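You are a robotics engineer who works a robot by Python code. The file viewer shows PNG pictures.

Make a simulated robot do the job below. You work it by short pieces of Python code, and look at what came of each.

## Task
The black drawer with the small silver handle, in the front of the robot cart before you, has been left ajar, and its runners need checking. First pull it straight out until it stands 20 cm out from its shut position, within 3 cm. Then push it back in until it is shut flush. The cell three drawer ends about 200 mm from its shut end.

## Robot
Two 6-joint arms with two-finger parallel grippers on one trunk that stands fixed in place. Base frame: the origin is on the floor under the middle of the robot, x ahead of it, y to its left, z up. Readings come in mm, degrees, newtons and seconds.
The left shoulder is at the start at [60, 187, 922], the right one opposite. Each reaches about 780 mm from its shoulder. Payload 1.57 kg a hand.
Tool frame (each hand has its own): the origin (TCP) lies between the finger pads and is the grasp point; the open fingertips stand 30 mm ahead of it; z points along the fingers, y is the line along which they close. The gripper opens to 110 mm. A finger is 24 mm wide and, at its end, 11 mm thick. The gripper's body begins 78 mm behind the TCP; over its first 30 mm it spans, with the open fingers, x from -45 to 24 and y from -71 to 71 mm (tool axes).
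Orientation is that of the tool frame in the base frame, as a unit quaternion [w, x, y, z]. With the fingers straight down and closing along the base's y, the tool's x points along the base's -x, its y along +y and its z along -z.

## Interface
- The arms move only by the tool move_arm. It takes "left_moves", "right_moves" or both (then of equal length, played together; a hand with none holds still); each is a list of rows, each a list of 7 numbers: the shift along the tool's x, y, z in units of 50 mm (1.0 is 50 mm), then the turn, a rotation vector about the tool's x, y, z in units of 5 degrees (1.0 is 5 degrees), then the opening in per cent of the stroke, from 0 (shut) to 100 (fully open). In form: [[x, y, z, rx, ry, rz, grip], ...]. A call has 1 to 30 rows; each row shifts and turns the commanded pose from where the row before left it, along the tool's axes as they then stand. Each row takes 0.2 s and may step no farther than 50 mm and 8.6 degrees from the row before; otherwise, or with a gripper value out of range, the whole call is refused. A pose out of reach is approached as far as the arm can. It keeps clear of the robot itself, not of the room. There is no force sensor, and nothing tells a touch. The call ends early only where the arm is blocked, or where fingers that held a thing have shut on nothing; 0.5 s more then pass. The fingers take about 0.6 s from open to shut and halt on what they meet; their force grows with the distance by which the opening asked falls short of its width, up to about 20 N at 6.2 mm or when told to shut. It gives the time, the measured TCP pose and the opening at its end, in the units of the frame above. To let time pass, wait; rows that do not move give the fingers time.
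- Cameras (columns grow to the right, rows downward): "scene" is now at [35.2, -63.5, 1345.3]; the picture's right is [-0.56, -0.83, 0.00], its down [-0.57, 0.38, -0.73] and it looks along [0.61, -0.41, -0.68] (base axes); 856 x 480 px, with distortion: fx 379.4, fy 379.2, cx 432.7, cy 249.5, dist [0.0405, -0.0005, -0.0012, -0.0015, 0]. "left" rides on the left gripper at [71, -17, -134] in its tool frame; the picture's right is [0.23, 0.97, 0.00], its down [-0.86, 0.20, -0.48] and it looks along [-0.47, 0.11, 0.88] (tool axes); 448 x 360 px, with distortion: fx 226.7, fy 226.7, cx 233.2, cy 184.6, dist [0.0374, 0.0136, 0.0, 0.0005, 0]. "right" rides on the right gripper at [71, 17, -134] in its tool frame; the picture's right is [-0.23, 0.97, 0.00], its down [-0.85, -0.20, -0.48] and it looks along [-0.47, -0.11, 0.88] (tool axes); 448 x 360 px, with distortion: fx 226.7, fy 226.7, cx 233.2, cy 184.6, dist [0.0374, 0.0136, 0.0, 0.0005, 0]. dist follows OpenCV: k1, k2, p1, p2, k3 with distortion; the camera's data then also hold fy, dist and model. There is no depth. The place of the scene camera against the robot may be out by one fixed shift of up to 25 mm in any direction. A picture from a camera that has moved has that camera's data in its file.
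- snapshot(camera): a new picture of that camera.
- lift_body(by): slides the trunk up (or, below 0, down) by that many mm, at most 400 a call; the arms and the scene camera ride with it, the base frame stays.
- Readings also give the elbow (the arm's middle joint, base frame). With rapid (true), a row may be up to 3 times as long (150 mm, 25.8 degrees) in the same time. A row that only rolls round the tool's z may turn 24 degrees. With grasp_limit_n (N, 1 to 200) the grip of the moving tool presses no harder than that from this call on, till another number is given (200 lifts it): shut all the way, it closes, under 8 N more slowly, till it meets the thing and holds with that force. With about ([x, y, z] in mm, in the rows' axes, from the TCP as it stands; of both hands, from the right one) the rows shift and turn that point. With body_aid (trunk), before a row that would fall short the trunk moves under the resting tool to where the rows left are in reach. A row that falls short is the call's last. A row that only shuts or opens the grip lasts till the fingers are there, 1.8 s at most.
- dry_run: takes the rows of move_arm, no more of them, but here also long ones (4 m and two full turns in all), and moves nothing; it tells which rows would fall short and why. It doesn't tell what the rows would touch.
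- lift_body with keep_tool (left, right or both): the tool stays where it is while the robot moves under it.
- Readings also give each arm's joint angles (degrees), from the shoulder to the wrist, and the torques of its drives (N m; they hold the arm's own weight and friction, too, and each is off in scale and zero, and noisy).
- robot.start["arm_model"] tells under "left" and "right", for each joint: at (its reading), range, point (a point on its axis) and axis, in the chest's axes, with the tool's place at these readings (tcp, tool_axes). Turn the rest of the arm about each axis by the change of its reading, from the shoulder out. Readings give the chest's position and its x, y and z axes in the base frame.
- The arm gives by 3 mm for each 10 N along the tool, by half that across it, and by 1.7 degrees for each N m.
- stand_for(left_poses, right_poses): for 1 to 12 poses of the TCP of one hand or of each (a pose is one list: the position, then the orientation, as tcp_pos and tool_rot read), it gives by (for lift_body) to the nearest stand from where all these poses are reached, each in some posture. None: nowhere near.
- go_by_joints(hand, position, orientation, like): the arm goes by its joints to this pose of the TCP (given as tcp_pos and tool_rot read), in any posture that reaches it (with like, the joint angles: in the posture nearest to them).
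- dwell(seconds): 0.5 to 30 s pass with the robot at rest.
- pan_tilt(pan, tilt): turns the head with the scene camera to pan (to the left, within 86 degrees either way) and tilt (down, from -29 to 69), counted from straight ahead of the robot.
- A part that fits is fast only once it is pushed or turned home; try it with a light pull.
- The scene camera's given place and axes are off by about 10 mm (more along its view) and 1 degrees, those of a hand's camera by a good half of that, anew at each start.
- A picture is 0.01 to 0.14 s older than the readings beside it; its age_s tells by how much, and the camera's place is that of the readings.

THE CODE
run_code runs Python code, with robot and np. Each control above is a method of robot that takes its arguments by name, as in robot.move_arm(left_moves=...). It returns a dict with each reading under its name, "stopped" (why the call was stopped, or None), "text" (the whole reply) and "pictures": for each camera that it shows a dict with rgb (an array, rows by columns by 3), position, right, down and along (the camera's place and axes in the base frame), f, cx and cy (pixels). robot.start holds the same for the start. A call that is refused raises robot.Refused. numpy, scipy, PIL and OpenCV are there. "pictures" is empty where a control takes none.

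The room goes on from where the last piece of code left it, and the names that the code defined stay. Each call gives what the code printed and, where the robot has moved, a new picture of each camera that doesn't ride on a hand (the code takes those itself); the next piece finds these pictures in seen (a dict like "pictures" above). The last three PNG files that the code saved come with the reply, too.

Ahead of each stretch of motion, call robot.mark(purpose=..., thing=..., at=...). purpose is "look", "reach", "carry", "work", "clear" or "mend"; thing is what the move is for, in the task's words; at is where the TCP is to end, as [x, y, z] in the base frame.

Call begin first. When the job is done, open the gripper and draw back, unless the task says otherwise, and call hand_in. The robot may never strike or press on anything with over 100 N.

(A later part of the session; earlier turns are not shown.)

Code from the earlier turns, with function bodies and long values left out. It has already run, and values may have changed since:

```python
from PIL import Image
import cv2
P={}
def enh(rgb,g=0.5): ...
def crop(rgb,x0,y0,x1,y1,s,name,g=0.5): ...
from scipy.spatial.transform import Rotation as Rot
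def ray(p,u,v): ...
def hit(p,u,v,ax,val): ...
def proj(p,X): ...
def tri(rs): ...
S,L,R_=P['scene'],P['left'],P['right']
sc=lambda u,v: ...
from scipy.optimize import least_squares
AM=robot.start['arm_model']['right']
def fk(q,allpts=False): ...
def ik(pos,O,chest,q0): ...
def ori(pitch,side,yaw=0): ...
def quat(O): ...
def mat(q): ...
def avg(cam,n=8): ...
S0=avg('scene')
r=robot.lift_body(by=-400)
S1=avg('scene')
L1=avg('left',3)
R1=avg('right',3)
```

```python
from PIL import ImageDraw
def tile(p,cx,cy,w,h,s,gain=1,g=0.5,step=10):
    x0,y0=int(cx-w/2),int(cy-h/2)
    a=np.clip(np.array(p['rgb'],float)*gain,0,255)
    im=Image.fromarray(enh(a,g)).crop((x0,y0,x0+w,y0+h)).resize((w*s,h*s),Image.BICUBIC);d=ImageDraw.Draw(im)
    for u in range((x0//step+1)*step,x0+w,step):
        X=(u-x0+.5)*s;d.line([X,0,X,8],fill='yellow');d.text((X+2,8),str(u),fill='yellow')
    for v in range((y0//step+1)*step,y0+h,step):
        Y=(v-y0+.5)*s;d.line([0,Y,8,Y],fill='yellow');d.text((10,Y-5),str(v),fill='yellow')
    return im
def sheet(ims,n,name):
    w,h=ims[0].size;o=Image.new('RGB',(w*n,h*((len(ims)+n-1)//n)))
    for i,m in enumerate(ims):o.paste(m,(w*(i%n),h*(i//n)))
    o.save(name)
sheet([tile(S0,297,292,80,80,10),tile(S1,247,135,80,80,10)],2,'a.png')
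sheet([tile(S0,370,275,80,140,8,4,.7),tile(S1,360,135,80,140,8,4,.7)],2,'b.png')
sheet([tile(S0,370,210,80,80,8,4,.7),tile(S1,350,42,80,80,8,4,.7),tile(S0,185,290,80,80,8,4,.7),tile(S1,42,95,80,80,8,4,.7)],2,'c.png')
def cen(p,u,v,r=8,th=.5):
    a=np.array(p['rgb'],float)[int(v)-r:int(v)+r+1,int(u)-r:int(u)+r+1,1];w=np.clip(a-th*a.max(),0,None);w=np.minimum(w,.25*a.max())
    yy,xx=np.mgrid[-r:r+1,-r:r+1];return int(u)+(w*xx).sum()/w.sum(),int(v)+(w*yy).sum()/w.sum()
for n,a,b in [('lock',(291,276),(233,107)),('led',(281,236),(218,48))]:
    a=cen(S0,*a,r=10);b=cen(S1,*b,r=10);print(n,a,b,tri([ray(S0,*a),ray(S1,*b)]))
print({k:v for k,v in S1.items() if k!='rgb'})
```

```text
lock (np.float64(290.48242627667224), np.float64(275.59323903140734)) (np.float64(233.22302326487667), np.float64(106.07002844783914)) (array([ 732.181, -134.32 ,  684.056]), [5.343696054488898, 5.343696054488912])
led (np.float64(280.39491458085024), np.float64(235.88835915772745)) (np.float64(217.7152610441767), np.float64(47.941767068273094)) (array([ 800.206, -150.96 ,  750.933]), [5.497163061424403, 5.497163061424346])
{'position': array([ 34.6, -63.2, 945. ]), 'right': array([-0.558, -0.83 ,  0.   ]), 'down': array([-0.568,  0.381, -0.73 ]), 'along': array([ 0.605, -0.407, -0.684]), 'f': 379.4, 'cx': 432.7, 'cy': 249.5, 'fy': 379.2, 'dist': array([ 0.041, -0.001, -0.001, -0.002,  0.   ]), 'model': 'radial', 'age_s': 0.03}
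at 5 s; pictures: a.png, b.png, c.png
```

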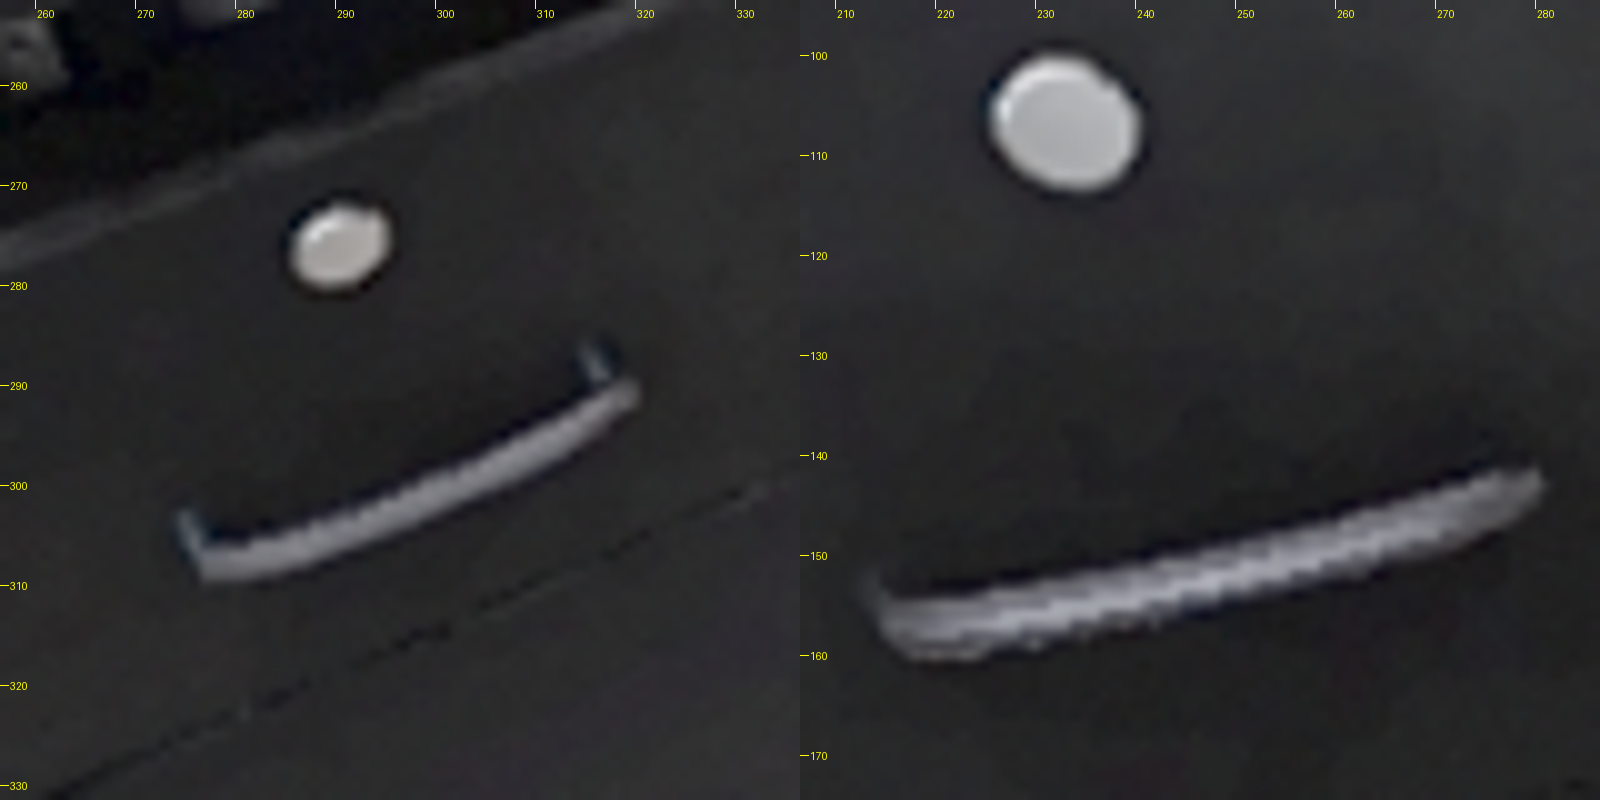

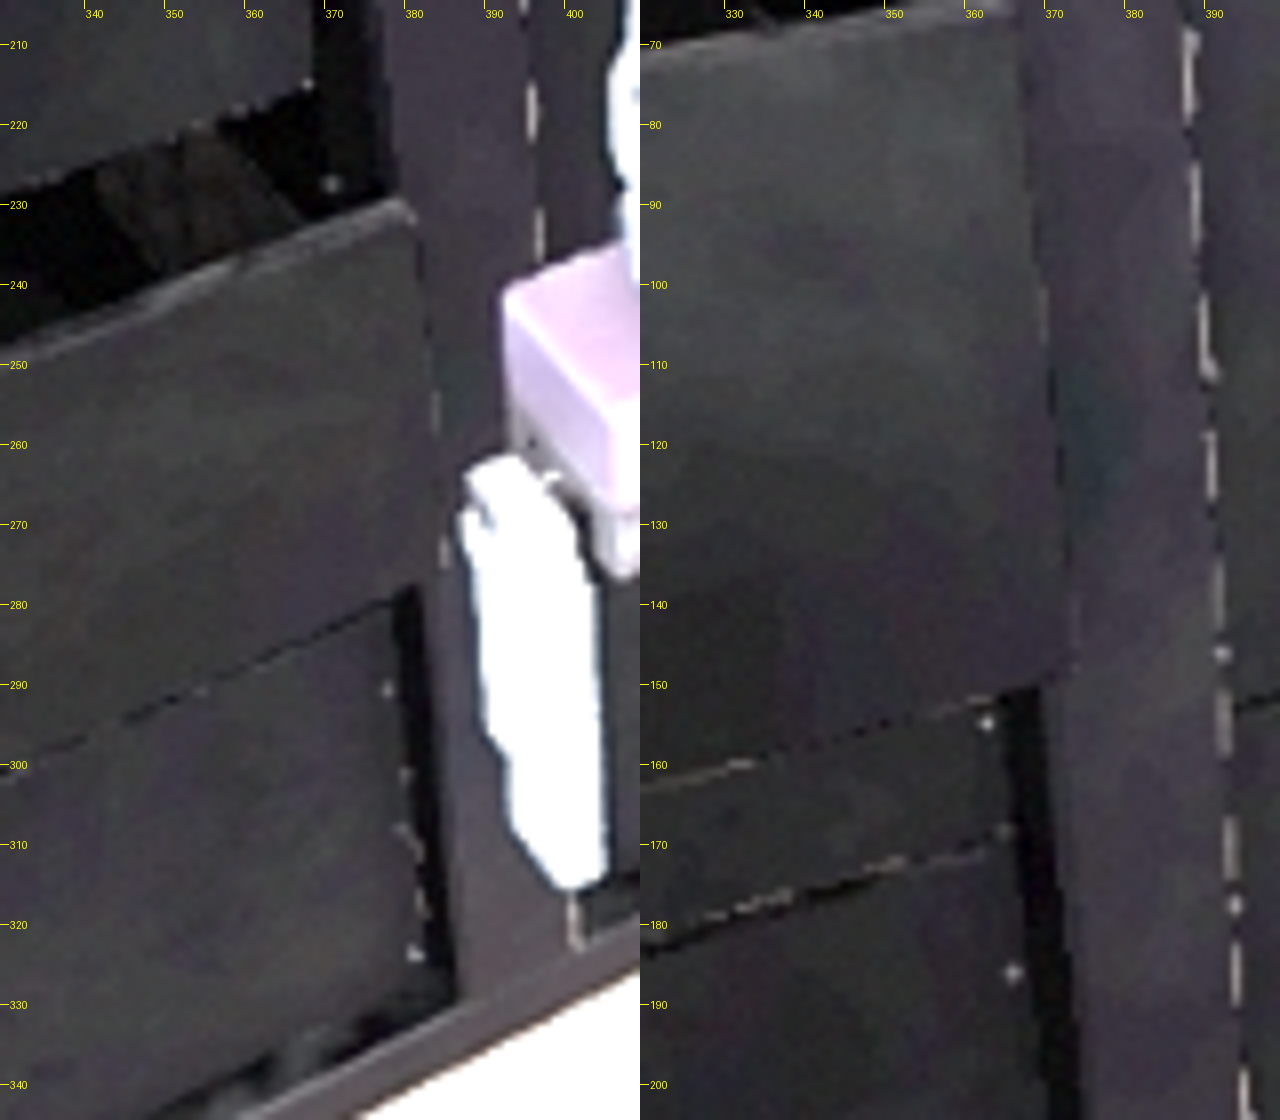

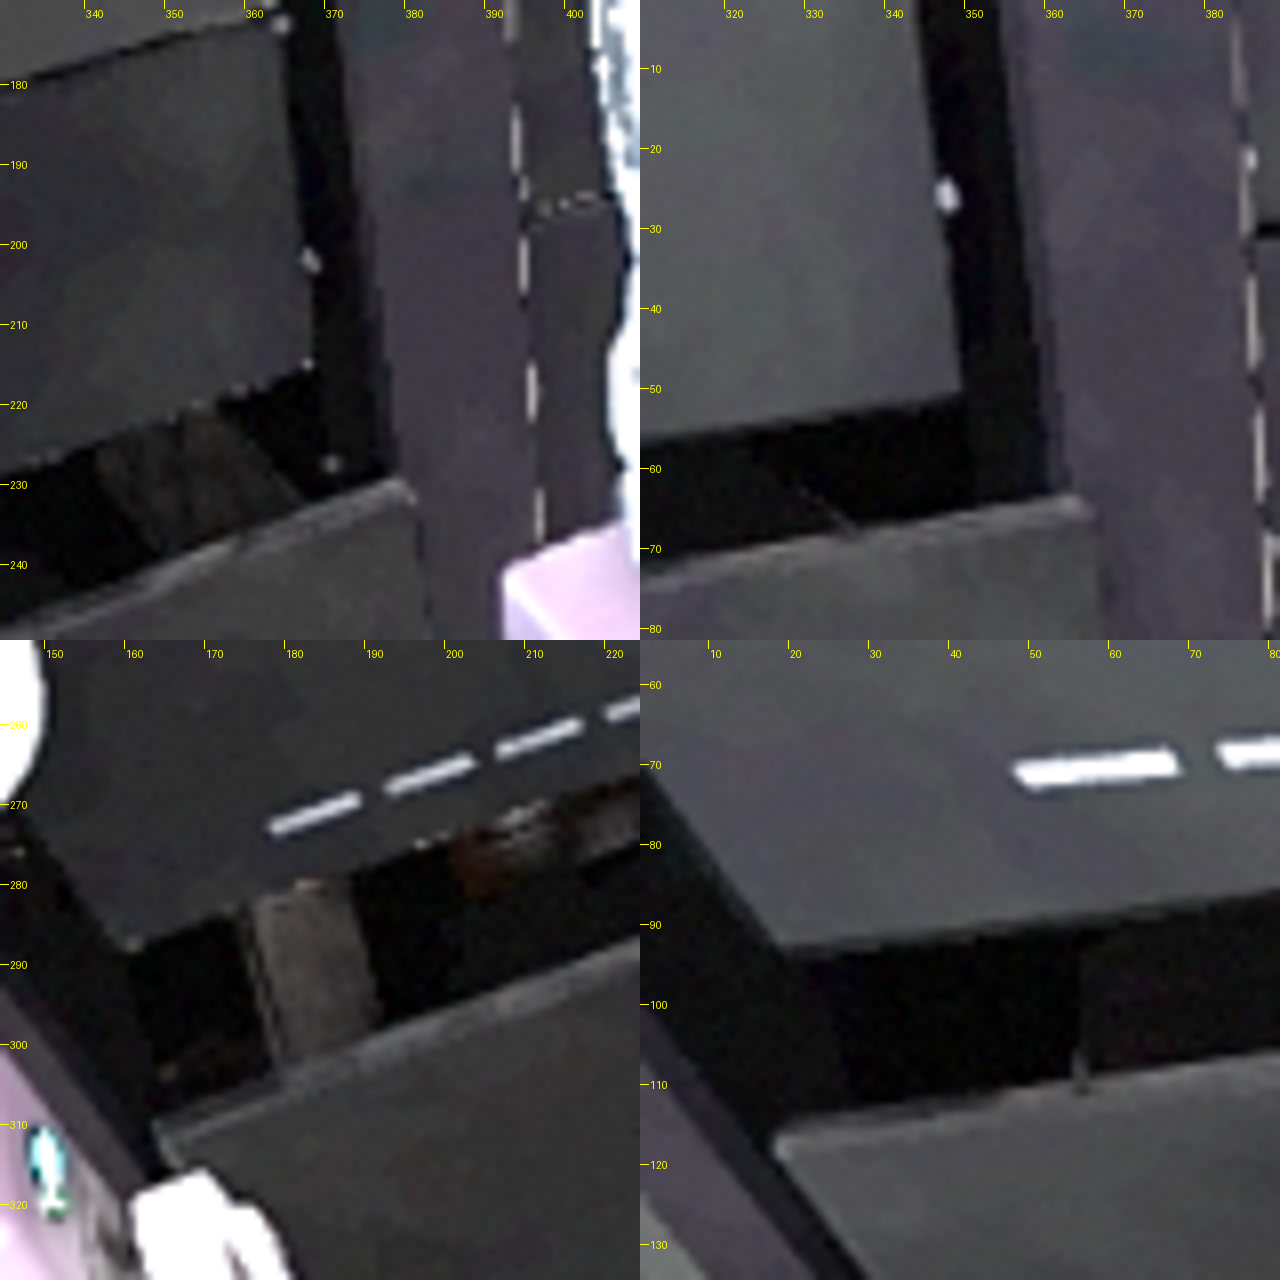

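```python
obs={
'lock':[('S0',290.5,276.0),('S1',233.1,106.7)],
'led':[('S0',280.4,235.9),('S1',217.7,47.9)],
'hL':[('S0',276.3,308.2),('S1',214.8,157.2)],
'hR':[('S0',320.3,290.5),('S1',280.7,142.5)],
'pL':[('S0',274.7,302.8),('S1',213.0,152.3)],
'dTR':[('S0',381.3,232),('S1',366.3,65.5)],
'dTL':[('S0',165.2,313.5),('S1',20,119.3)],
'dBR':[('S0',385.3,275.7),('S1',373.8,149)],
'uBR':[('S0',368.5,215.2),('S1',349.8,50.5)],
'uBL':[('S0',159.7,288.7),('S1',19.2,93.8)],
'dash0':[('S0',178.2,273.2),('S1',48.6,71.3)],
'dash1':[('S0',189.6,269.3),('S1',68.8,69.7)],
'scr':[('S0',368.3,202.1),('S1',347.9,25.8)],
'bay':[('S0',386.7,329.5),('S1',379.5,246),('L',174/2.5-.5,363/2.5-.5),('R',595/2.5-.5,484/2.5-.5)],
'plO':[('S0',*sc(388,1193)),('S1',153.8,368.3),('L',587/2.5-.5,422/2.5-.5),('L1',591/2.5-.5,583/2.5-.5),('R',978/2.5-.5,368/2.5-.5)],
'tape0':[('L',15/2.5-.5,89/2.5-.5),('R',392/2.5-.5,321/2.5-.5),('R1',273/2.5-.5,424/2.5-.5)],
'tapeA':[('S0',661.3,209.3),('S1',695,146.5)],
'tapeB':[('S0',708.5,227),('S1',753,163)],
'tagA':[('S0',774,264.7),('S1',836.5,197.6)],
'tagB':[('S0',750,283.5),('S1',810.7,215.7)],
}
C={'S0':S0,'S1':S1,'L':L,'R':R_,'L1':L1,'R1':R1}
for k,o in obs.items(): print(k,*tri([ray(C[c],u,v) for c,u,v in o]))
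ims=[]
for h in ['left','right']:
    O=mat(r[h+'_tool_rot']);T=np.array(r[h+'_tcp_pos'])
    for sy in [-1,1]:
        uv=proj(S1,[T+O@np.array([sx*12,sy*55,30]) for sx in [-1,1]]);print(h,sy,uv)
        c=uv.mean(0);ims.append(tile(S1,c[0],c[1],60,60,10,1,.7))
sheet(ims,2,'a.png')
```

```text
lock [ 731.687 -133.873  683.31 ] [5.2210878442230975, 5.221087844223046]
led [ 800.019 -150.94   751.041] [5.495114420534477, 5.495114420534457]
hL [720.454 -77.88  614.037] [5.12466740456707, 5.124667404567083]
hR [ 713.964 -185.651  614.023] [5.294381363096865, 5.294381363096845]
pL [738.965 -79.394 614.186] [4.73003421857861, 4.730034218578587]
dTR [ 725.217 -374.542  708.779] [5.156512219944572, 5.1565122199445605]
dTL [738.232 109.821 714.785] [4.9793998551309215, 4.979399855130856]
dBR [ 731.585 -372.786  539.028] [4.693108661890223, 4.693108661890167]
uBR [ 797.258 -376.102  716.221] [5.6702277345653735, 5.670227734565409]
uBL [805.91  107.668 724.568] [4.659996958629891, 4.659996958629967]
dash0 [804.546  64.028 747.437] [4.901796822662025, 4.901796822661975]
dash1 [805.413  42.855 746.189] [4.905763957457219, 4.9057639574572125]
scr [ 798.071 -380.451  756.884] [4.9808290557548265, 4.980829055754774]
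bay [ 780.09  -381.006  214.546] [11.189143271376476, 1.8762668709205683, 5.499896065108853, 8.327784847461912]
plO [777.899 200.004 122.383] [19.584287553648682, 12.228067929743004, 11.608984400328133, 9.55942558400383, 11.340826952205118]
tape0 [ 527.148 -661.542   13.335] [4.958898074159331, 3.0512685965180477, 2.0128504314493383]
tapeA [  784.871 -2190.144   -26.853] [0.9987857269550142, 0.9987857269548618]
tapeB [  545.359 -2256.576   -30.086] [3.1916875892391925, 3.1916875892393293]
tagA [  212.929 -2209.305   -20.472] [1.9775235321922864, 1.9775235321922628]
tagB [  213.99  -1973.997   -12.622] [1.1106682126805898, 1.110668212680614]
left -1 [[201.009 372.757]
 [204.029 385.025]]
left 1 [[112.551 414.554]
 [113.334 429.265]]
right -1 [[447.124 281.144]
 [454.049 288.476]]
right 1 [[400.767 304.724]
 [407.187 313.001]]
at 5 s; pictures: a.png
```

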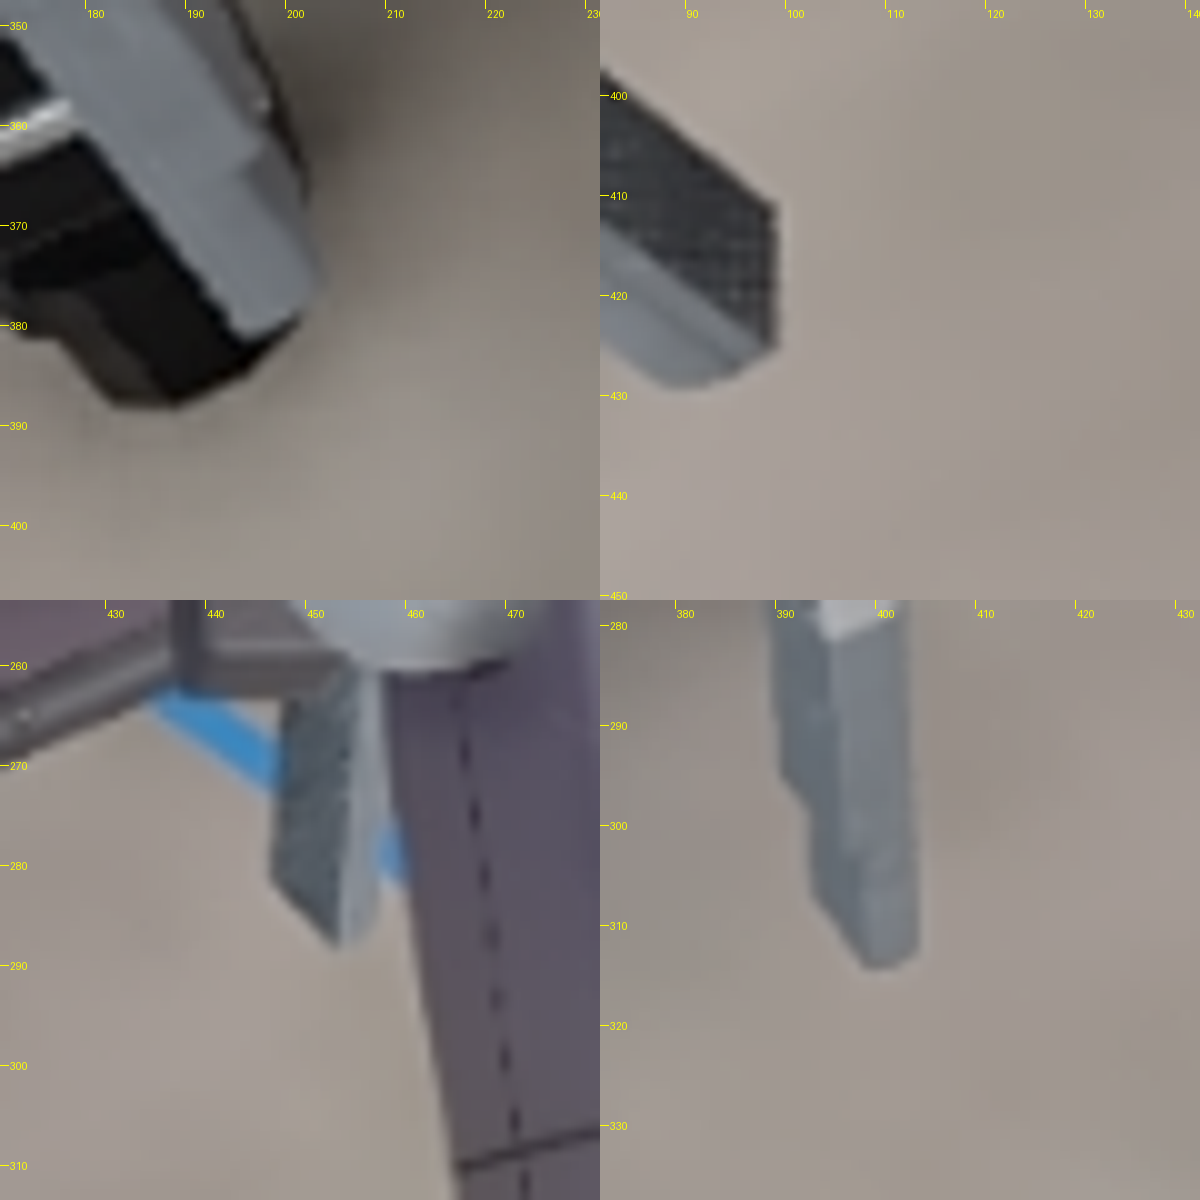

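```python
r1=r
def tip(rr,h,sx,sy): return np.array(rr[h+'_tcp_pos'])+mat(rr[h+'_tool_rot'])@np.array([12*sx,sy*rr[h+'_grip_width']/2,30])
k25=lambda u,v:(u/2.5-.5,v/2.5-.5)
known=[('S1',tip(r1,'left',-1,1),99,410.7),('S1',tip(r1,'left',1,1),99.3,425.3),('S1',tip(r1,'left',1,-1),194.7,381),
('S1',tip(r1,'right',-1,-1),446.5,281),('S1',tip(r1,'right',1,-1),453.3,288.3),('S1',tip(r1,'right',1,1),404.3,312.7),
('R1',tip(r1,'right',1,-1),*k25(411,436)),('R1',tip(r1,'right',-1,-1),*k25(436,494)),('R1',tip(r1,'right',1,1),*k25(769,355)),('R1',tip(r1,'right',-1,1),*k25(773,420)),
('L1',tip(r1,'left',1,-1),*k25(417,345)),('L1',tip(r1,'left',-1,-1),*k25(412,410)),('L1',tip(r1,'left',1,1),*k25(767,424)),('L1',tip(r1,'left',-1,1),*k25(741,483))]
def corr(p,e):
    A=np.array([p['right'],p['down'],p['along']]).T
    B=A@Rot.from_rotvec(np.radians(e[3:6])).as_matrix()
    q=dict(p);q['position']=np.array(p['position'])+A@e[:3];q['right'],q['down'],q['along']=B.T;return q
def BA():
    names=list(obs)
    x0=np.r_[np.zeros(18),np.concatenate([tri([ray(C[c],u,v) for c,u,v in obs[k]])[0] for k in names])]
    def f(x):
        E={'S':x[:6],'L':x[6:12],'R':x[12:18]};cc={k:corr(p,E[k[0]]) for k,p in C.items()}
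        res=[x[:3]/15,x[3:6]/1,x[6:9]/5,x[9:12]/.6,x[12:15]/5,x[15:18]/.6]
        for c,X,u,v in known: res.append((proj(cc[c],X)[0]-[u,v])/1.2)
        for i,k in enumerate(names):
            X=x[18+3*i:21+3*i]
            for c,u,v in obs[k]: res.append((proj(cc[c],X)[0]-[u,v])/.6)
            if k.startswith('ta'): res.append([X[2]/2])
        return np.concatenate(res)
    s=least_squares(f,x0,loss='soft_l1',x_scale='jac');x=s.x
    print('rms',np.sqrt(np.mean(s.fun**2)),'known res',s.fun[18:18+2*len(known)].round(1))
    return {'S':x[:6],'L':x[6:12],'R':x[12:18]},{k:x[18+3*i:21+3*i] for i,k in enumerate(names)}
E,X=BA();print(E)
for k,v in X.items():print(k,v.round(1))
```

```text
rms 0.46570579030303516 known res [-0.3 -0.3 -0.3  0.3  0.5  0.3 -0.3  0.  -0.2  0.2  0.8 -0.4 -0.1 -1.2  0.6  0.7 -0.6 -0.8  0.1  2.   0.5 -1.  -0.3  1.5  0.  -0.7 -0.5  0.6]
{'S': array([-8.496,  8.371, 10.634,  0.482,  0.716, -1.271]), 'L': array([-1.35 , -1.293, -0.61 , -0.04 ,  0.282, -0.252]), 'R': array([-1.341, -2.739,  3.027,  0.183,  0.135,  0.255])}
lock [ 733.8 -135.3  667.9]
led [ 803.3 -150.3  735.1]
hL [720.5 -81.2 598.4]
hR [ 716.8 -188.9  599.7]
pL [738.9 -82.4 598.5]
dTR [ 732.5 -376.3  697.6]
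dTL [736.  107.8 694.6]
dBR [ 738.4 -379.   526.9]
uBR [ 804.4 -377.2  704.8]
uBL [803.6 106.5 703.8]
dash0 [803.6  63.8 727.2]
dash1 [804.7  42.8 726.4]
scr [ 805.3 -380.2  745.8]
bay [ 784.  -389.   201.9]
plO [777.5 196.5 109. ]
tape0 [ 527.5 -665.9    0.4]
tapeA [  802.7 -2225.7    -0.1]
tapeB [  561.4 -2294.6    -0.1]
tagA [  227.7 -2269.7     0.2]
tagB [  227.9 -2033.6     0.2]
at 5 s; pictures: none, as the robot has not moved
```

```python
ch=np.array(r1['chest position']);q0=np.array(r1['right_joint angles'])
for pitch in [8,10,12]:
    print(pitch,[ik(np.array([x,-135,602]),ori(pitch,-1),ch,[0,40,0,90,0,-30,-90])[0].round(0) for x in [570,640,700,780]])
OG=ori(10,-1);pre=np.array([650,-135,606.])
q1,_=ik(pre,OG,ch,[0,40,0,90,0,-30,-90]);print(q1)
for t in np.linspace(0,1,11):
    T,O=fk(q0+(q1-q0)*t);print(round(t,1),(T+ch).round(0),[(T+ch+O@np.array([0,s*66,30])).round(0) for s in(-1,1)])
```

```text
8 [array([ -11.,    9.,    0.,  128.,   17.,  -41., -101.]), array([  -9.,   21.,    0.,  111.,   15.,  -35., -101.]), array([  -7.,   31.,    0.,   94.,   16.,  -27., -103.]), array([  -6.,   48.,    0.,   62.,   27.,  -13., -116.])]
10 [array([ -11.,    9.,    0.,  127.,   18.,  -37., -103.]), array([  -9.,   20.,    0.,  110.,   17.,  -31., -103.]), array([  -7.,   31.,    0.,   92.,   18.,  -24., -106.]), array([  -6.,   48.,    0.,   61.,   37.,  -10., -125.])]
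12 [array([ -11.,    8.,    0.,  126.,   20.,  -33., -104.]), array([  -9.,   20.,    0.,  109.,   19.,  -27., -105.]), array([  -7.,   30.,    0.,   91.,   21.,  -20., -108.]), array([  -6.,   48.,    0.,   59.,   55.,   -7., -143.])]
[  -8.453   21.428    0.     106.742   17.314  -29.091 -103.708]
0.0 [ 441. -325.  398.] [array([ 441., -391.,  368.]), array([ 441., -259.,  368.])]
0.1 [ 477. -309.  402.] [array([ 493., -375.,  375.]), array([ 470., -245.,  369.])]
0.2 [ 512. -292.  410.] [array([ 542., -355.,  390.]), array([ 499., -231.,  373.])]
0.3 [ 544. -273.  423.] [array([ 585., -331.,  411.]), array([ 527., -217.,  380.])]
0.4 [ 572. -253.  440.] [array([ 623., -304.,  439.]), array([ 554., -203.,  391.])]
0.5 [ 597. -232.  461.] [array([ 654., -276.,  472.]), array([ 580., -190.,  405.])]
0.6 [ 618. -211.  486.] [array([ 676., -247.,  509.]), array([ 604., -177.,  424.])]
0.7 [ 633. -191.  513.] [array([ 691., -217.,  547.]), array([ 625., -165.,  446.])]
0.8 [ 644. -171.  543.] [array([ 698., -188.,  587.]), array([ 644., -153.,  472.])]
0.9 [ 650. -152.  574.] [array([ 698., -161.,  627.]), array([ 658., -143.,  502.])]
1.0 [ 650. -135.  606.] [array([ 691., -135.,  666.]), array([ 668., -135.,  536.])]
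at 5 s; pictures: none, as the robot has not moved
```

```python
OG=ori(5,-1);pre=np.array([625,-135,604.])
print([ik(np.array([x,-135,601]),OG,ch,[0,40,0,90,0,-30,-90])[0].round(0) for x in [570,640,700,780]])
q1,_=ik(pre,OG,ch,[0,40,0,90,0,-30,-90])
robot.mark(purpose='reach',thing='silver handle of the black drawer',at=pre.tolist())
r2=r=robot.go_by_joints(hand='right',position=pre.tolist(),orientation=quat(OG),like=q1.tolist());print(r['text'])
S2=avg('scene',4);R2=avg('right',6)
crop(R2['rgb'],0,0,448,360,3,'c.png')
```

```text
[array([-11.,  11.,   0., 130.,  15., -47., -99.]), array([  -9.,   22.,    0.,  113.,   14.,  -40., -100.]), array([  -7.,   32.,    0.,   95.,   14.,  -33., -101.]), array([  -6.,   48.,    0.,   65.,   20.,  -19., -108.])]
clock: 8.5
left_tcp_pos: [472.3, 117.0, 431.0]
left_tool_rot: [0.0, 0.001, 1.0, 0.001]
left_grip_width: 110.3
left_joint angles: [-9.8, 30.8, 0.0, 83.9, -0.1, 65.3, 9.8]
left_joint torques: [-0.91, -9.07, 0.38, -5.02, 0.05, 0.0, -0.09]
left_elbow: [228.6, 156.5, 755.4]
right_tcp_pos: [624.9, -135.4, 604.9]
right_tool_rot: [0.477, -0.521, 0.523, -0.478]
right_grip_width: 109.9
right_joint angles: [-9.3, 19.2, 0.0, 115.9, 14.6, -40.9, -100.2]
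right_joint torques: [-0.39, -10.87, 0.76, -5.3, -0.16, -1.36, -0.07]
right_elbow: [180.7, -166.7, 780.7]
trunk travel left (down, up): [-50.0, 940.0]
chest position: [2.4, 0.0, 522.9]
chest axes: [[1.0, 0.0, -0.0015], [0.0, 1.0, 0.0001], [0.0015, -0.0001, 1.0]]
head pan, tilt: [-33.9, 43.0]
at 8 s; pictures: scene, c.png
```

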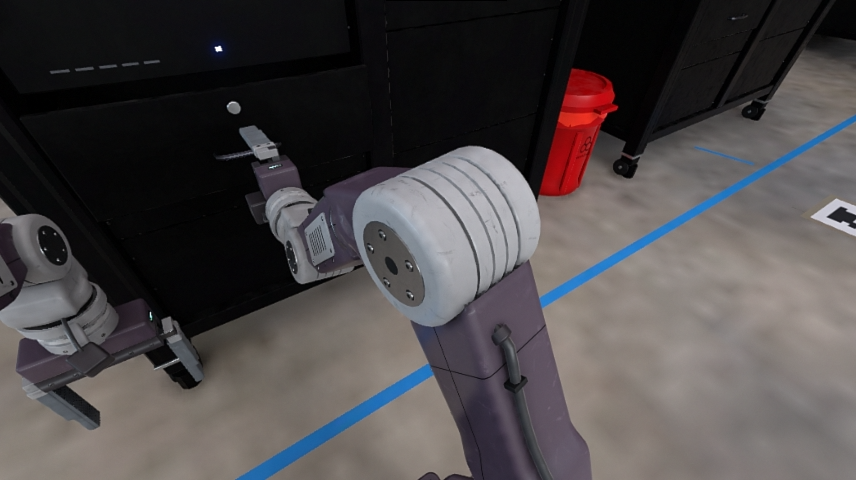

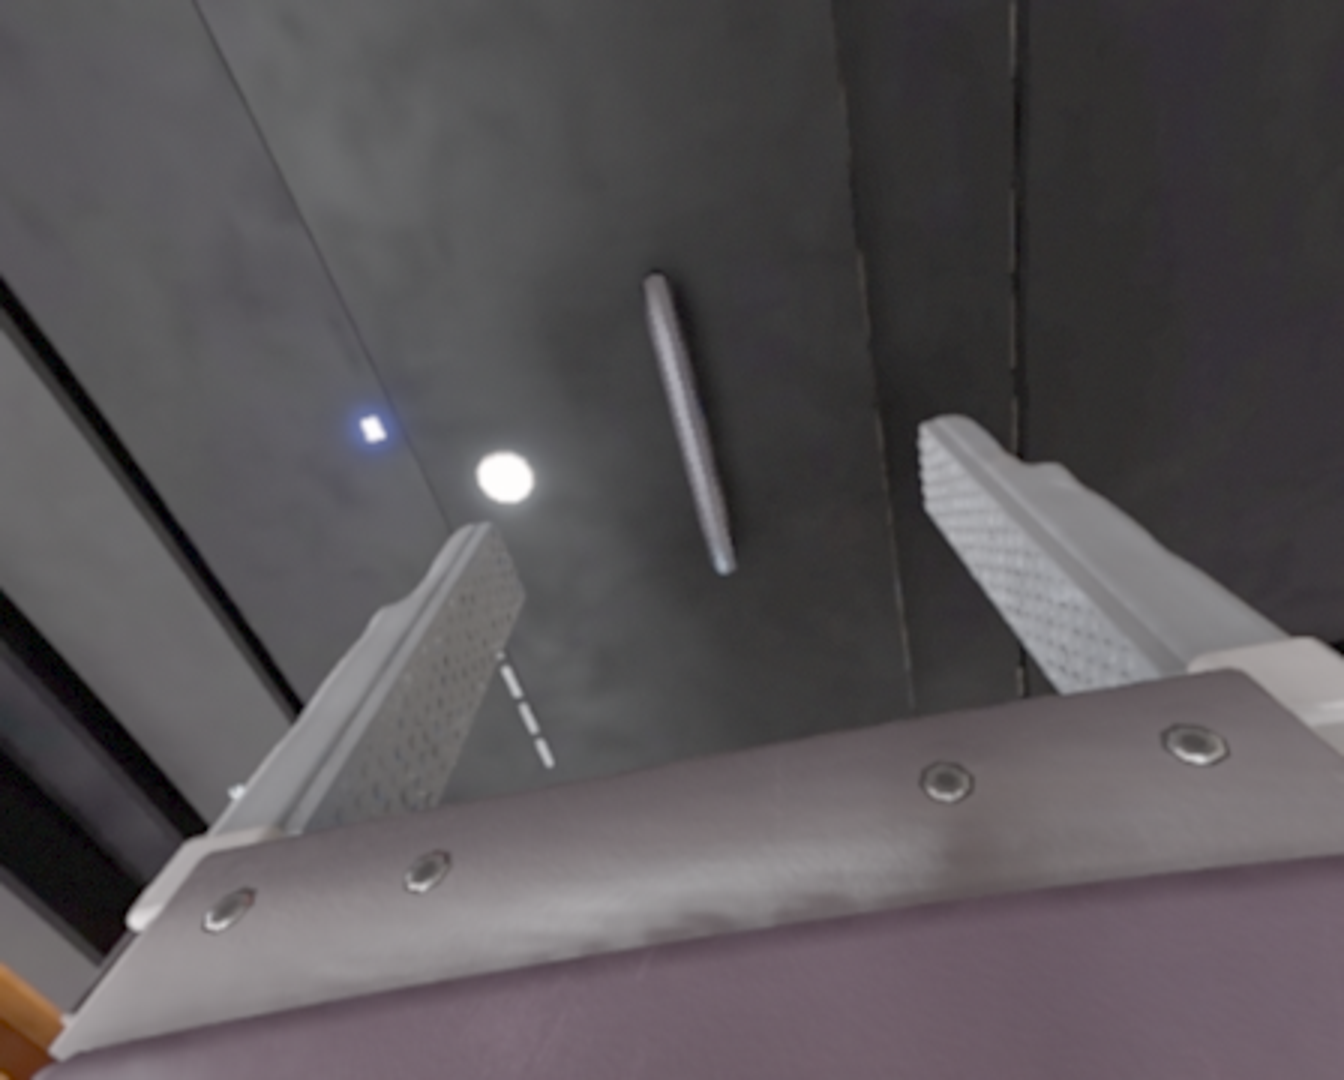

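```python
k3=lambda u,v:(u/3-.5,v/3-.5)
C['R2']=R2;C['S2']=S2
new={'lock':(505.5,477),'led':(373,429),'hL':(726,573),'hR':(654,272),'dash0':(550,767),'dash1':(539,739)}
for k,q in new.items():
    print(k,proj(corr(R2,E['R']),X[k]),k3(*q));obs[k].append(('R2',*k3(*q)))
E,X=BA();print(E)
for k,v in X.items():print(k,v.round(1))
def cc(k):return corr(C[k],E[k[0]])
def plane(p,a,b):
    o,d=ray(p,*a);_,e=ray(p,*b);n=np.cross(d,e);n/=np.linalg.norm(n);return n,n@o
def line_at(p1,p2,y):
    return np.linalg.solve(np.array([p1[0],p2[0],[0,1,0]]),[p1[1],p2[1],y])
for n,a,b in [('drawer bottom',[(108,220),(366,151)],[(833,10),(912,690)]),('lower seam',[(121,239),(364,170.3)],[(1017,10),(1023,690)])]:
    p1=plane(cc('S1'),*a);p2=plane(cc('R2'),*[k3(*q) for q in b]);print(n,[line_at(p1,p2,y).round(1) for y in(-300,-135,50)])
print(proj(cc('S2'),[tip(r2,'right',s,-1) for s in(-1,1)]))
print('bar mid',hit(cc('S0'),298.5,301.5,2,(X['hL'][2]+X['hR'][2])/2),'postR',hit(cc('S0'),315,286,2,X['hR'][2]))
sheet([tile(S2,250,135,80,80,10),tile(S1,130,225,80,80,10,4,.7)],2,'a.png')
sheet([tile(S0,690,120,110,140,7,3,.7),tile(S1,720,70,110,140,7,3,.7)],2,'b.png')
```

```text
lock [[168.631 156.589]] (168.0, 158.5)
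led [[123.942 140.766]] (123.83333333333333, 142.5)
hL [[242.526 188.827]] (241.5, 190.5)
hR [[216.497  89.755]] (217.5, 90.16666666666667)
dash0 [[183.306 254.442]] (182.83333333333334, 255.16666666666666)
dash1 [[179.815 245.082]] (179.16666666666666, 245.83333333333334)
rms 0.4696037079266115 known res [-0.1 -0.5 -0.1  0.   0.6  0.2 -0.2  0.2 -0.1  0.4  0.8 -0.2  0.  -1.   0.7  0.9 -0.8 -0.4 -0.1  2.3  0.5 -1.  -0.3  1.5 -0.  -0.7 -0.5  0.7]
{'S': array([-8.078,  7.526, 10.56 ,  0.451,  0.656, -1.357]), 'L': array([-1.493, -1.098, -0.647,  0.019,  0.333, -0.291]), 'R': array([-1.548, -2.85 ,  2.566,  0.219,  0.2  ,  0.209])}
lock [ 732.2 -134.3  668.8]
led [ 802.  -149.1  735.6]
hL [718.7 -80.6 599.8]
hR [ 718.3 -188.6  598.9]
pL [738.4 -81.8 599. ]
dTR [ 732.8 -375.6  698. ]
dTL [735.4 108.3 694.9]
dBR [ 738.4 -378.2  527.3]
uBR [ 804.6 -376.4  705.1]
uBL [803.  107.2 704. ]
dash0 [802.7  64.4 727.6]
dash1 [803.7  43.2 727. ]
scr [ 805.5 -379.4  746. ]
bay [ 783.4 -388.   202.8]
plO [775.6 196.7 110.6]
tape0 [ 527.3 -665.4    0.4]
tapeA [  806.1 -2225.2    -0.1]
tapeB [  564.9 -2295.     -0.1]
tagA [  231.2 -2271.1     0.2]
tagB [  231.  -2034.9     0.2]
drawer bottom [array([ 724.8, -300. ,  535.3]), array([ 725.8, -135. ,  533.9]), array([726.9,  50. , 532.4])]
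lower seam [array([ 773.3, -300. ,  461.1]), array([ 780.5, -135. ,  457.2]), array([788.6,  50. , 452.7])]
[[240.407 133.297]
 [256.835 129.943]]
bar mid [ 711.608 -131.21   599.322] postR [ 739.151 -182.86   598.878]
at 8 s; pictures: a.png, b.png
```

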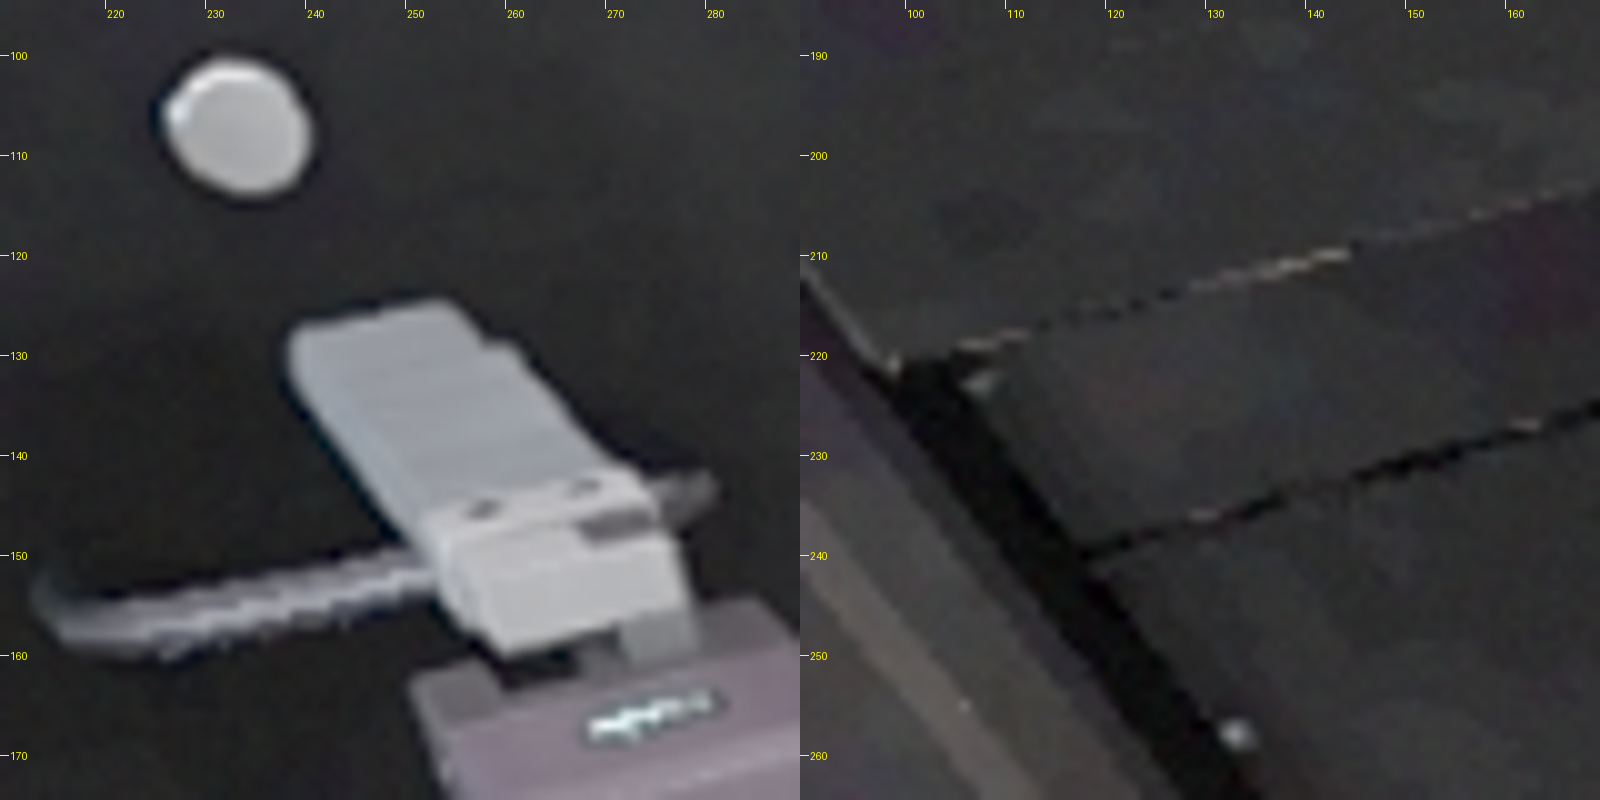

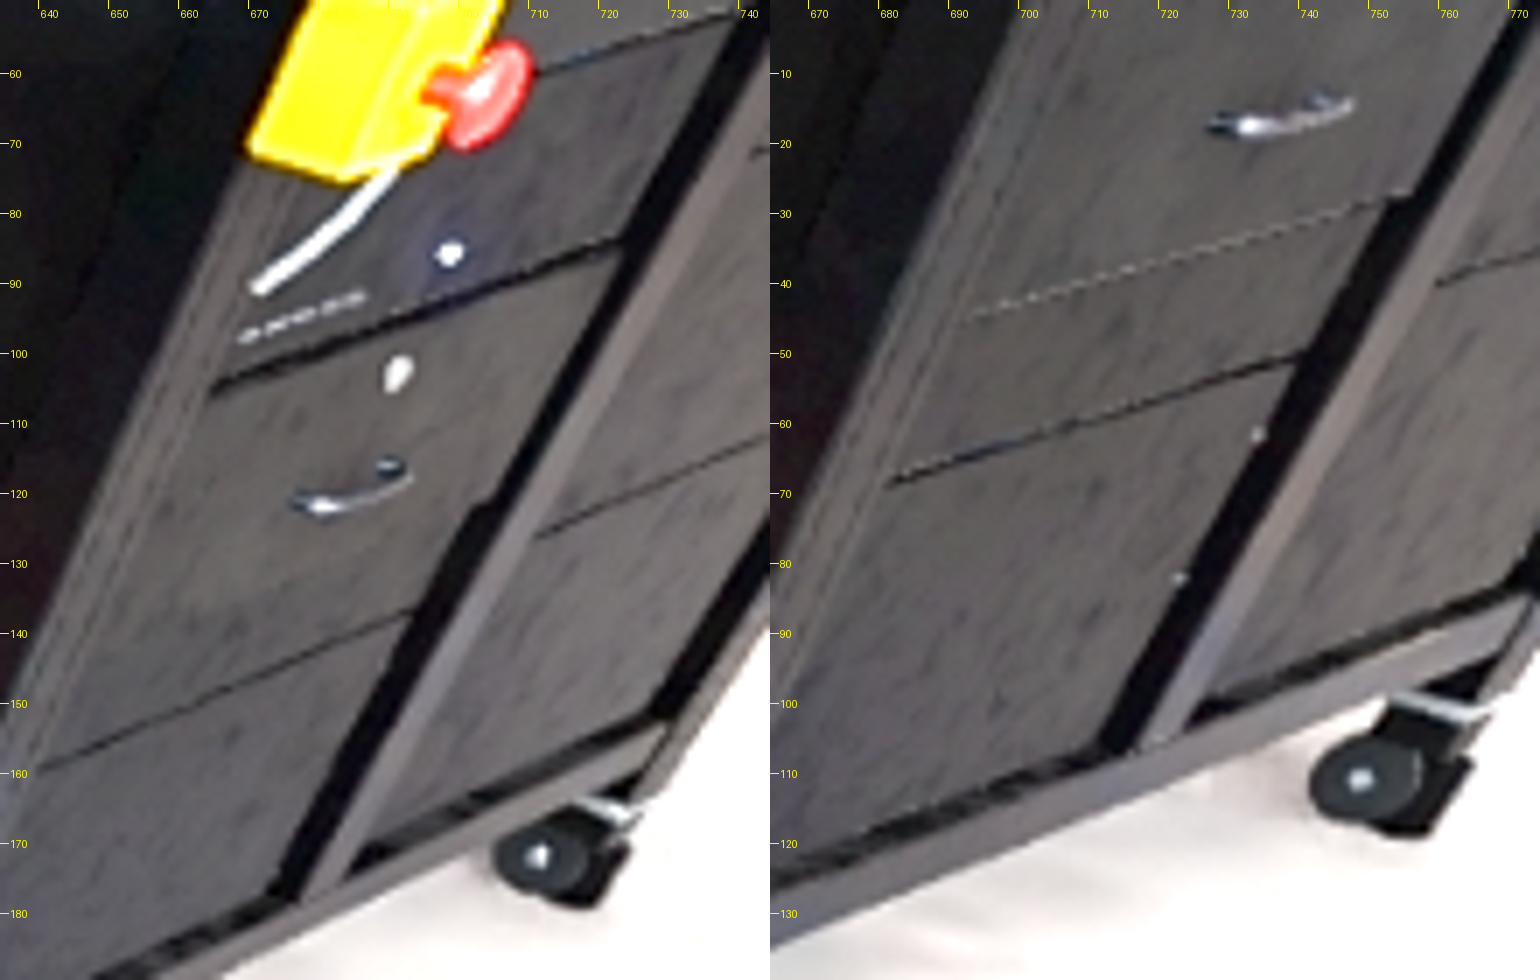

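```python
ln=hit(cc('S0'),698.8,85.7,2,X['led'][2]);lk=hit(cc('S0'),691.3,102.8,1,ln[1]+14.8);dn=hit(cc('S0'),668.7,98,2,X['dash0'][2])
print('neighbour: led',ln,'lock-led',lk-ln,'dash-led',dn-ln)
cur={'p':np.array(r2['right_tcp_pos']),'O':mat(r2['right_tool_rot']),'g':100}
def rows_to(p,n,g,gn=None,ramp=2):
    w=np.array([min(1,(i+.7)/ramp,(n-1-i+.5)/ramp) for i in range(n)]);w/=w.sum()
    d=cur['O'].T@(np.array(p)-cur['p'])/50;gn=gn or n
    return [[*map(float,d*w[i]),0,0,0,float(cur['g']+(g-cur['g'])*min(1,(i+1)/gn))] for i in range(n)]
def go(p,n,g,gn=None,ramp=2,**kw):
    rr=robot.move_arm(right_moves=rows_to(p,n,g,gn,ramp),**kw);cur['p']=np.array(p,float);cur['g']=g;show(rr);return rr
def show(rr): print({k:rr[k] for k in ['stopped','clock','right_tcp_pos','right_tool_rot','right_grip_width','right_joint angles','right_joint torques','chest position']})
G=[700,-134.6,600.4]
robot.mark(purpose='reach',thing='silver handle of the black drawer',at=G)
r3=go(G,7,30,5)
C['S3']=avg('scene',4);C['R3']=avg('right',4)
crop(C['R3']['rgb'],0,0,448,360,3,'c.png')
tile(C['S3'],250,140,100,100,9).save('a.png')
for k in ['lock','hL','hR']:print(k,(proj(cc('R3'),X[k])+.5)*3)
```

```text
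neighbour: led [  837.155 -2000.264   735.593] lock-led [-10.48   14.8   -67.213] dash-led [ -1.479 216.602  -7.957]
{'stopped': None, 'clock': 10.4, 'right_tcp_pos': [701.0, -133.7, 599.0], 'right_tool_rot': [-0.477, 0.524, -0.521, 0.476], 'right_grip_width': 32.6, 'right_joint angles': [-7.6, 32.0, 0.0, 94.7, 13.8, -32.3, -101.2], 'right_joint torques': [0.01, -13.18, 0.77, -5.69, -0.24, -1.35, 0.03], 'chest position': [2.5, 0.0, 522.9]}
lock [[440.444 576.499]]
hL [[743.208 700.391]]
hR [[643.924 303.982]]
at 10 s; pictures: scene, c.png, a.png
```

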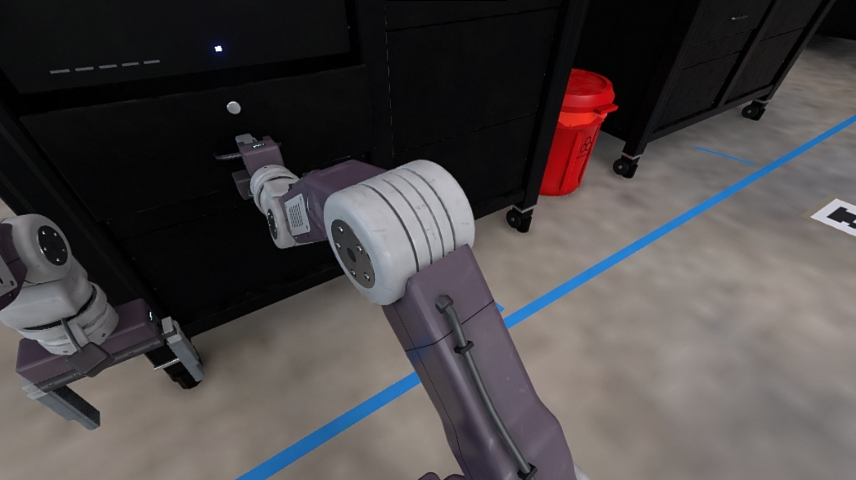

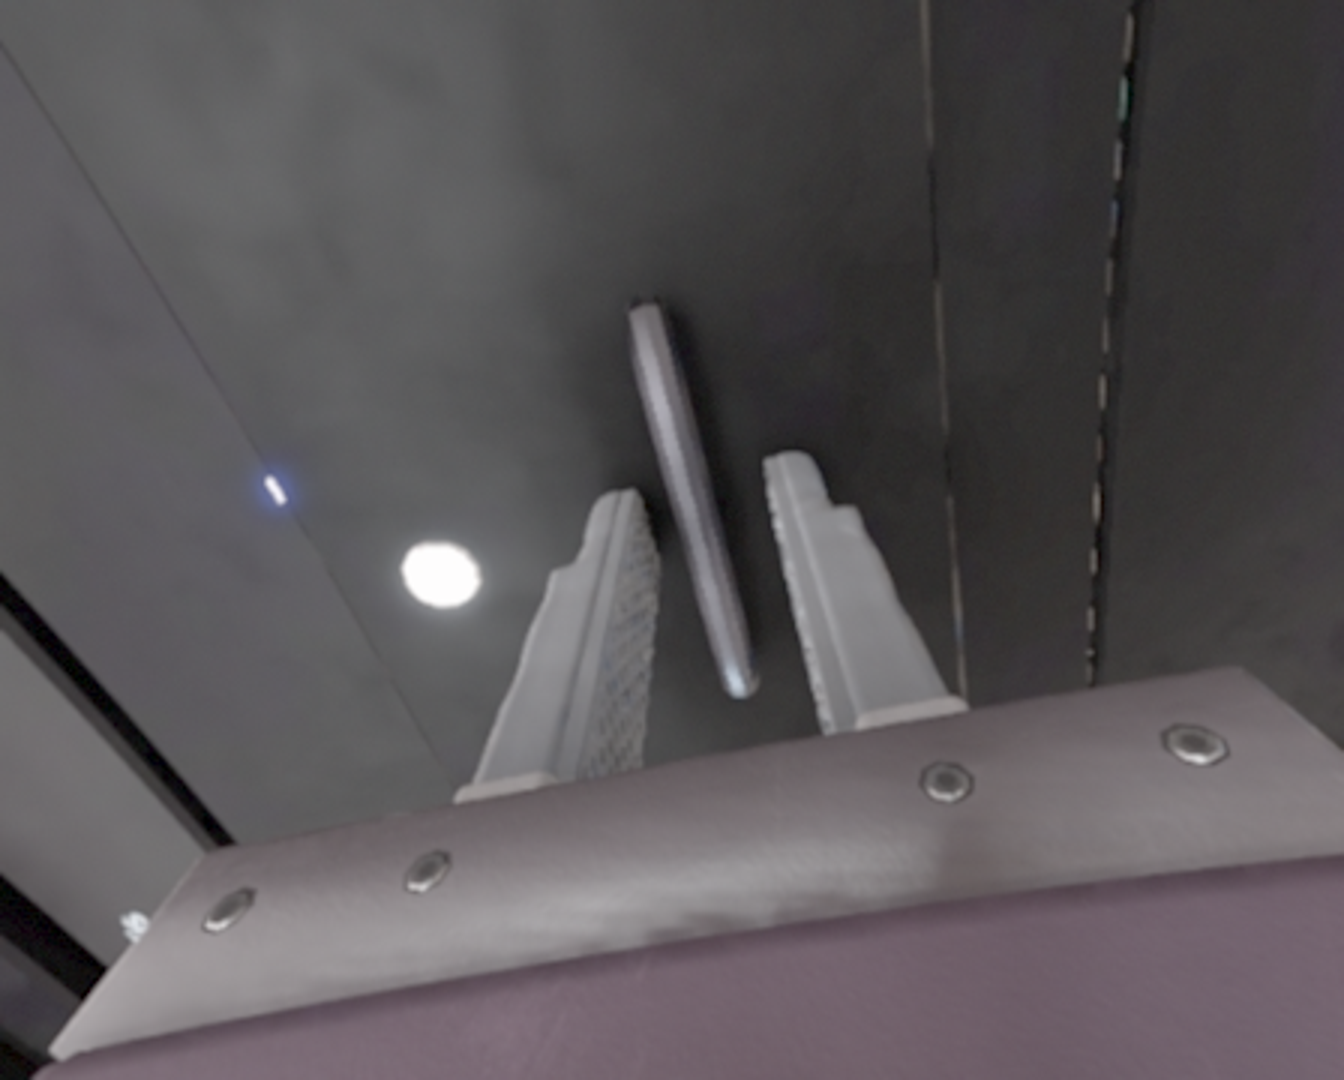

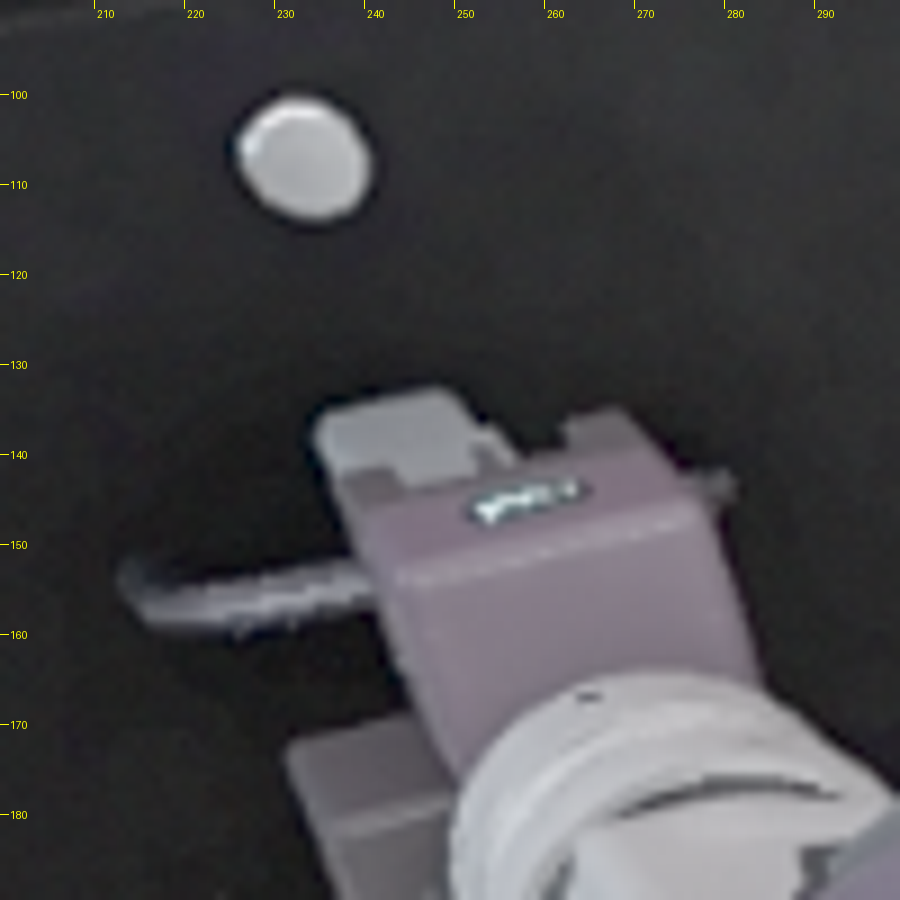

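```python
robot.mark(purpose='reach',thing='silver handle of the black drawer',at=G)
r4=robot.move_arm(right_moves=[[0,0,0,0,0,0,0]]);cur['g']=0;show(r4)
C['S4']=avg('scene',1);C['R4']=avg('right',1)
if 4<r4['right_grip_width']<16 and not r4['stopped']:
    OUT=[572,-135.4,600.4]
    robot.mark(purpose='work',thing='black drawer: pull straight out to 20 cm',at=OUT)
    r5=go(OUT,14,0,ramp=3)
    C['S5']=avg('scene',4);C['R5']=avg('right',4)
    crop(C['S5']['rgb'],0,0,428,300,3.5,'a.png')
    sheet([tile(C[k],224,170,240,200,4,step=20) for k in('R4','R5')],2,'c.png')
```

```text
{'stopped': None, 'clock': 10.9, 'right_tcp_pos': [701.5, -133.5, 600.8], 'right_tool_rot': [-0.481, 0.521, -0.52, 0.477], 'right_grip_width': 9.8, 'right_joint angles': [-7.5, 32.3, 0.0, 94.5, 13.5, -32.7, -100.6], 'right_joint torques': [0.12, -10.98, 0.79, -4.44, -0.06, -0.58, 0.03], 'chest position': [2.4, 0.0, 523.0]}
{'stopped': None, 'clock': 14.3, 'right_tcp_pos': [573.5, -133.8, 601.9], 'right_tool_rot': [-0.481, 0.523, -0.518, 0.477], 'right_grip_width': 9.6, 'right_joint angles': [-10.8, 11.6, 0.0, 129.2, 14.4, -46.9, -99.0], 'right_joint torques': [2.98, -8.24, 0.72, -3.96, 0.89, -1.17, -0.04], 'chest position': [1.4, -0.8, 522.1]}
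at 14 s; pictures: scene, a.png, c.png
```

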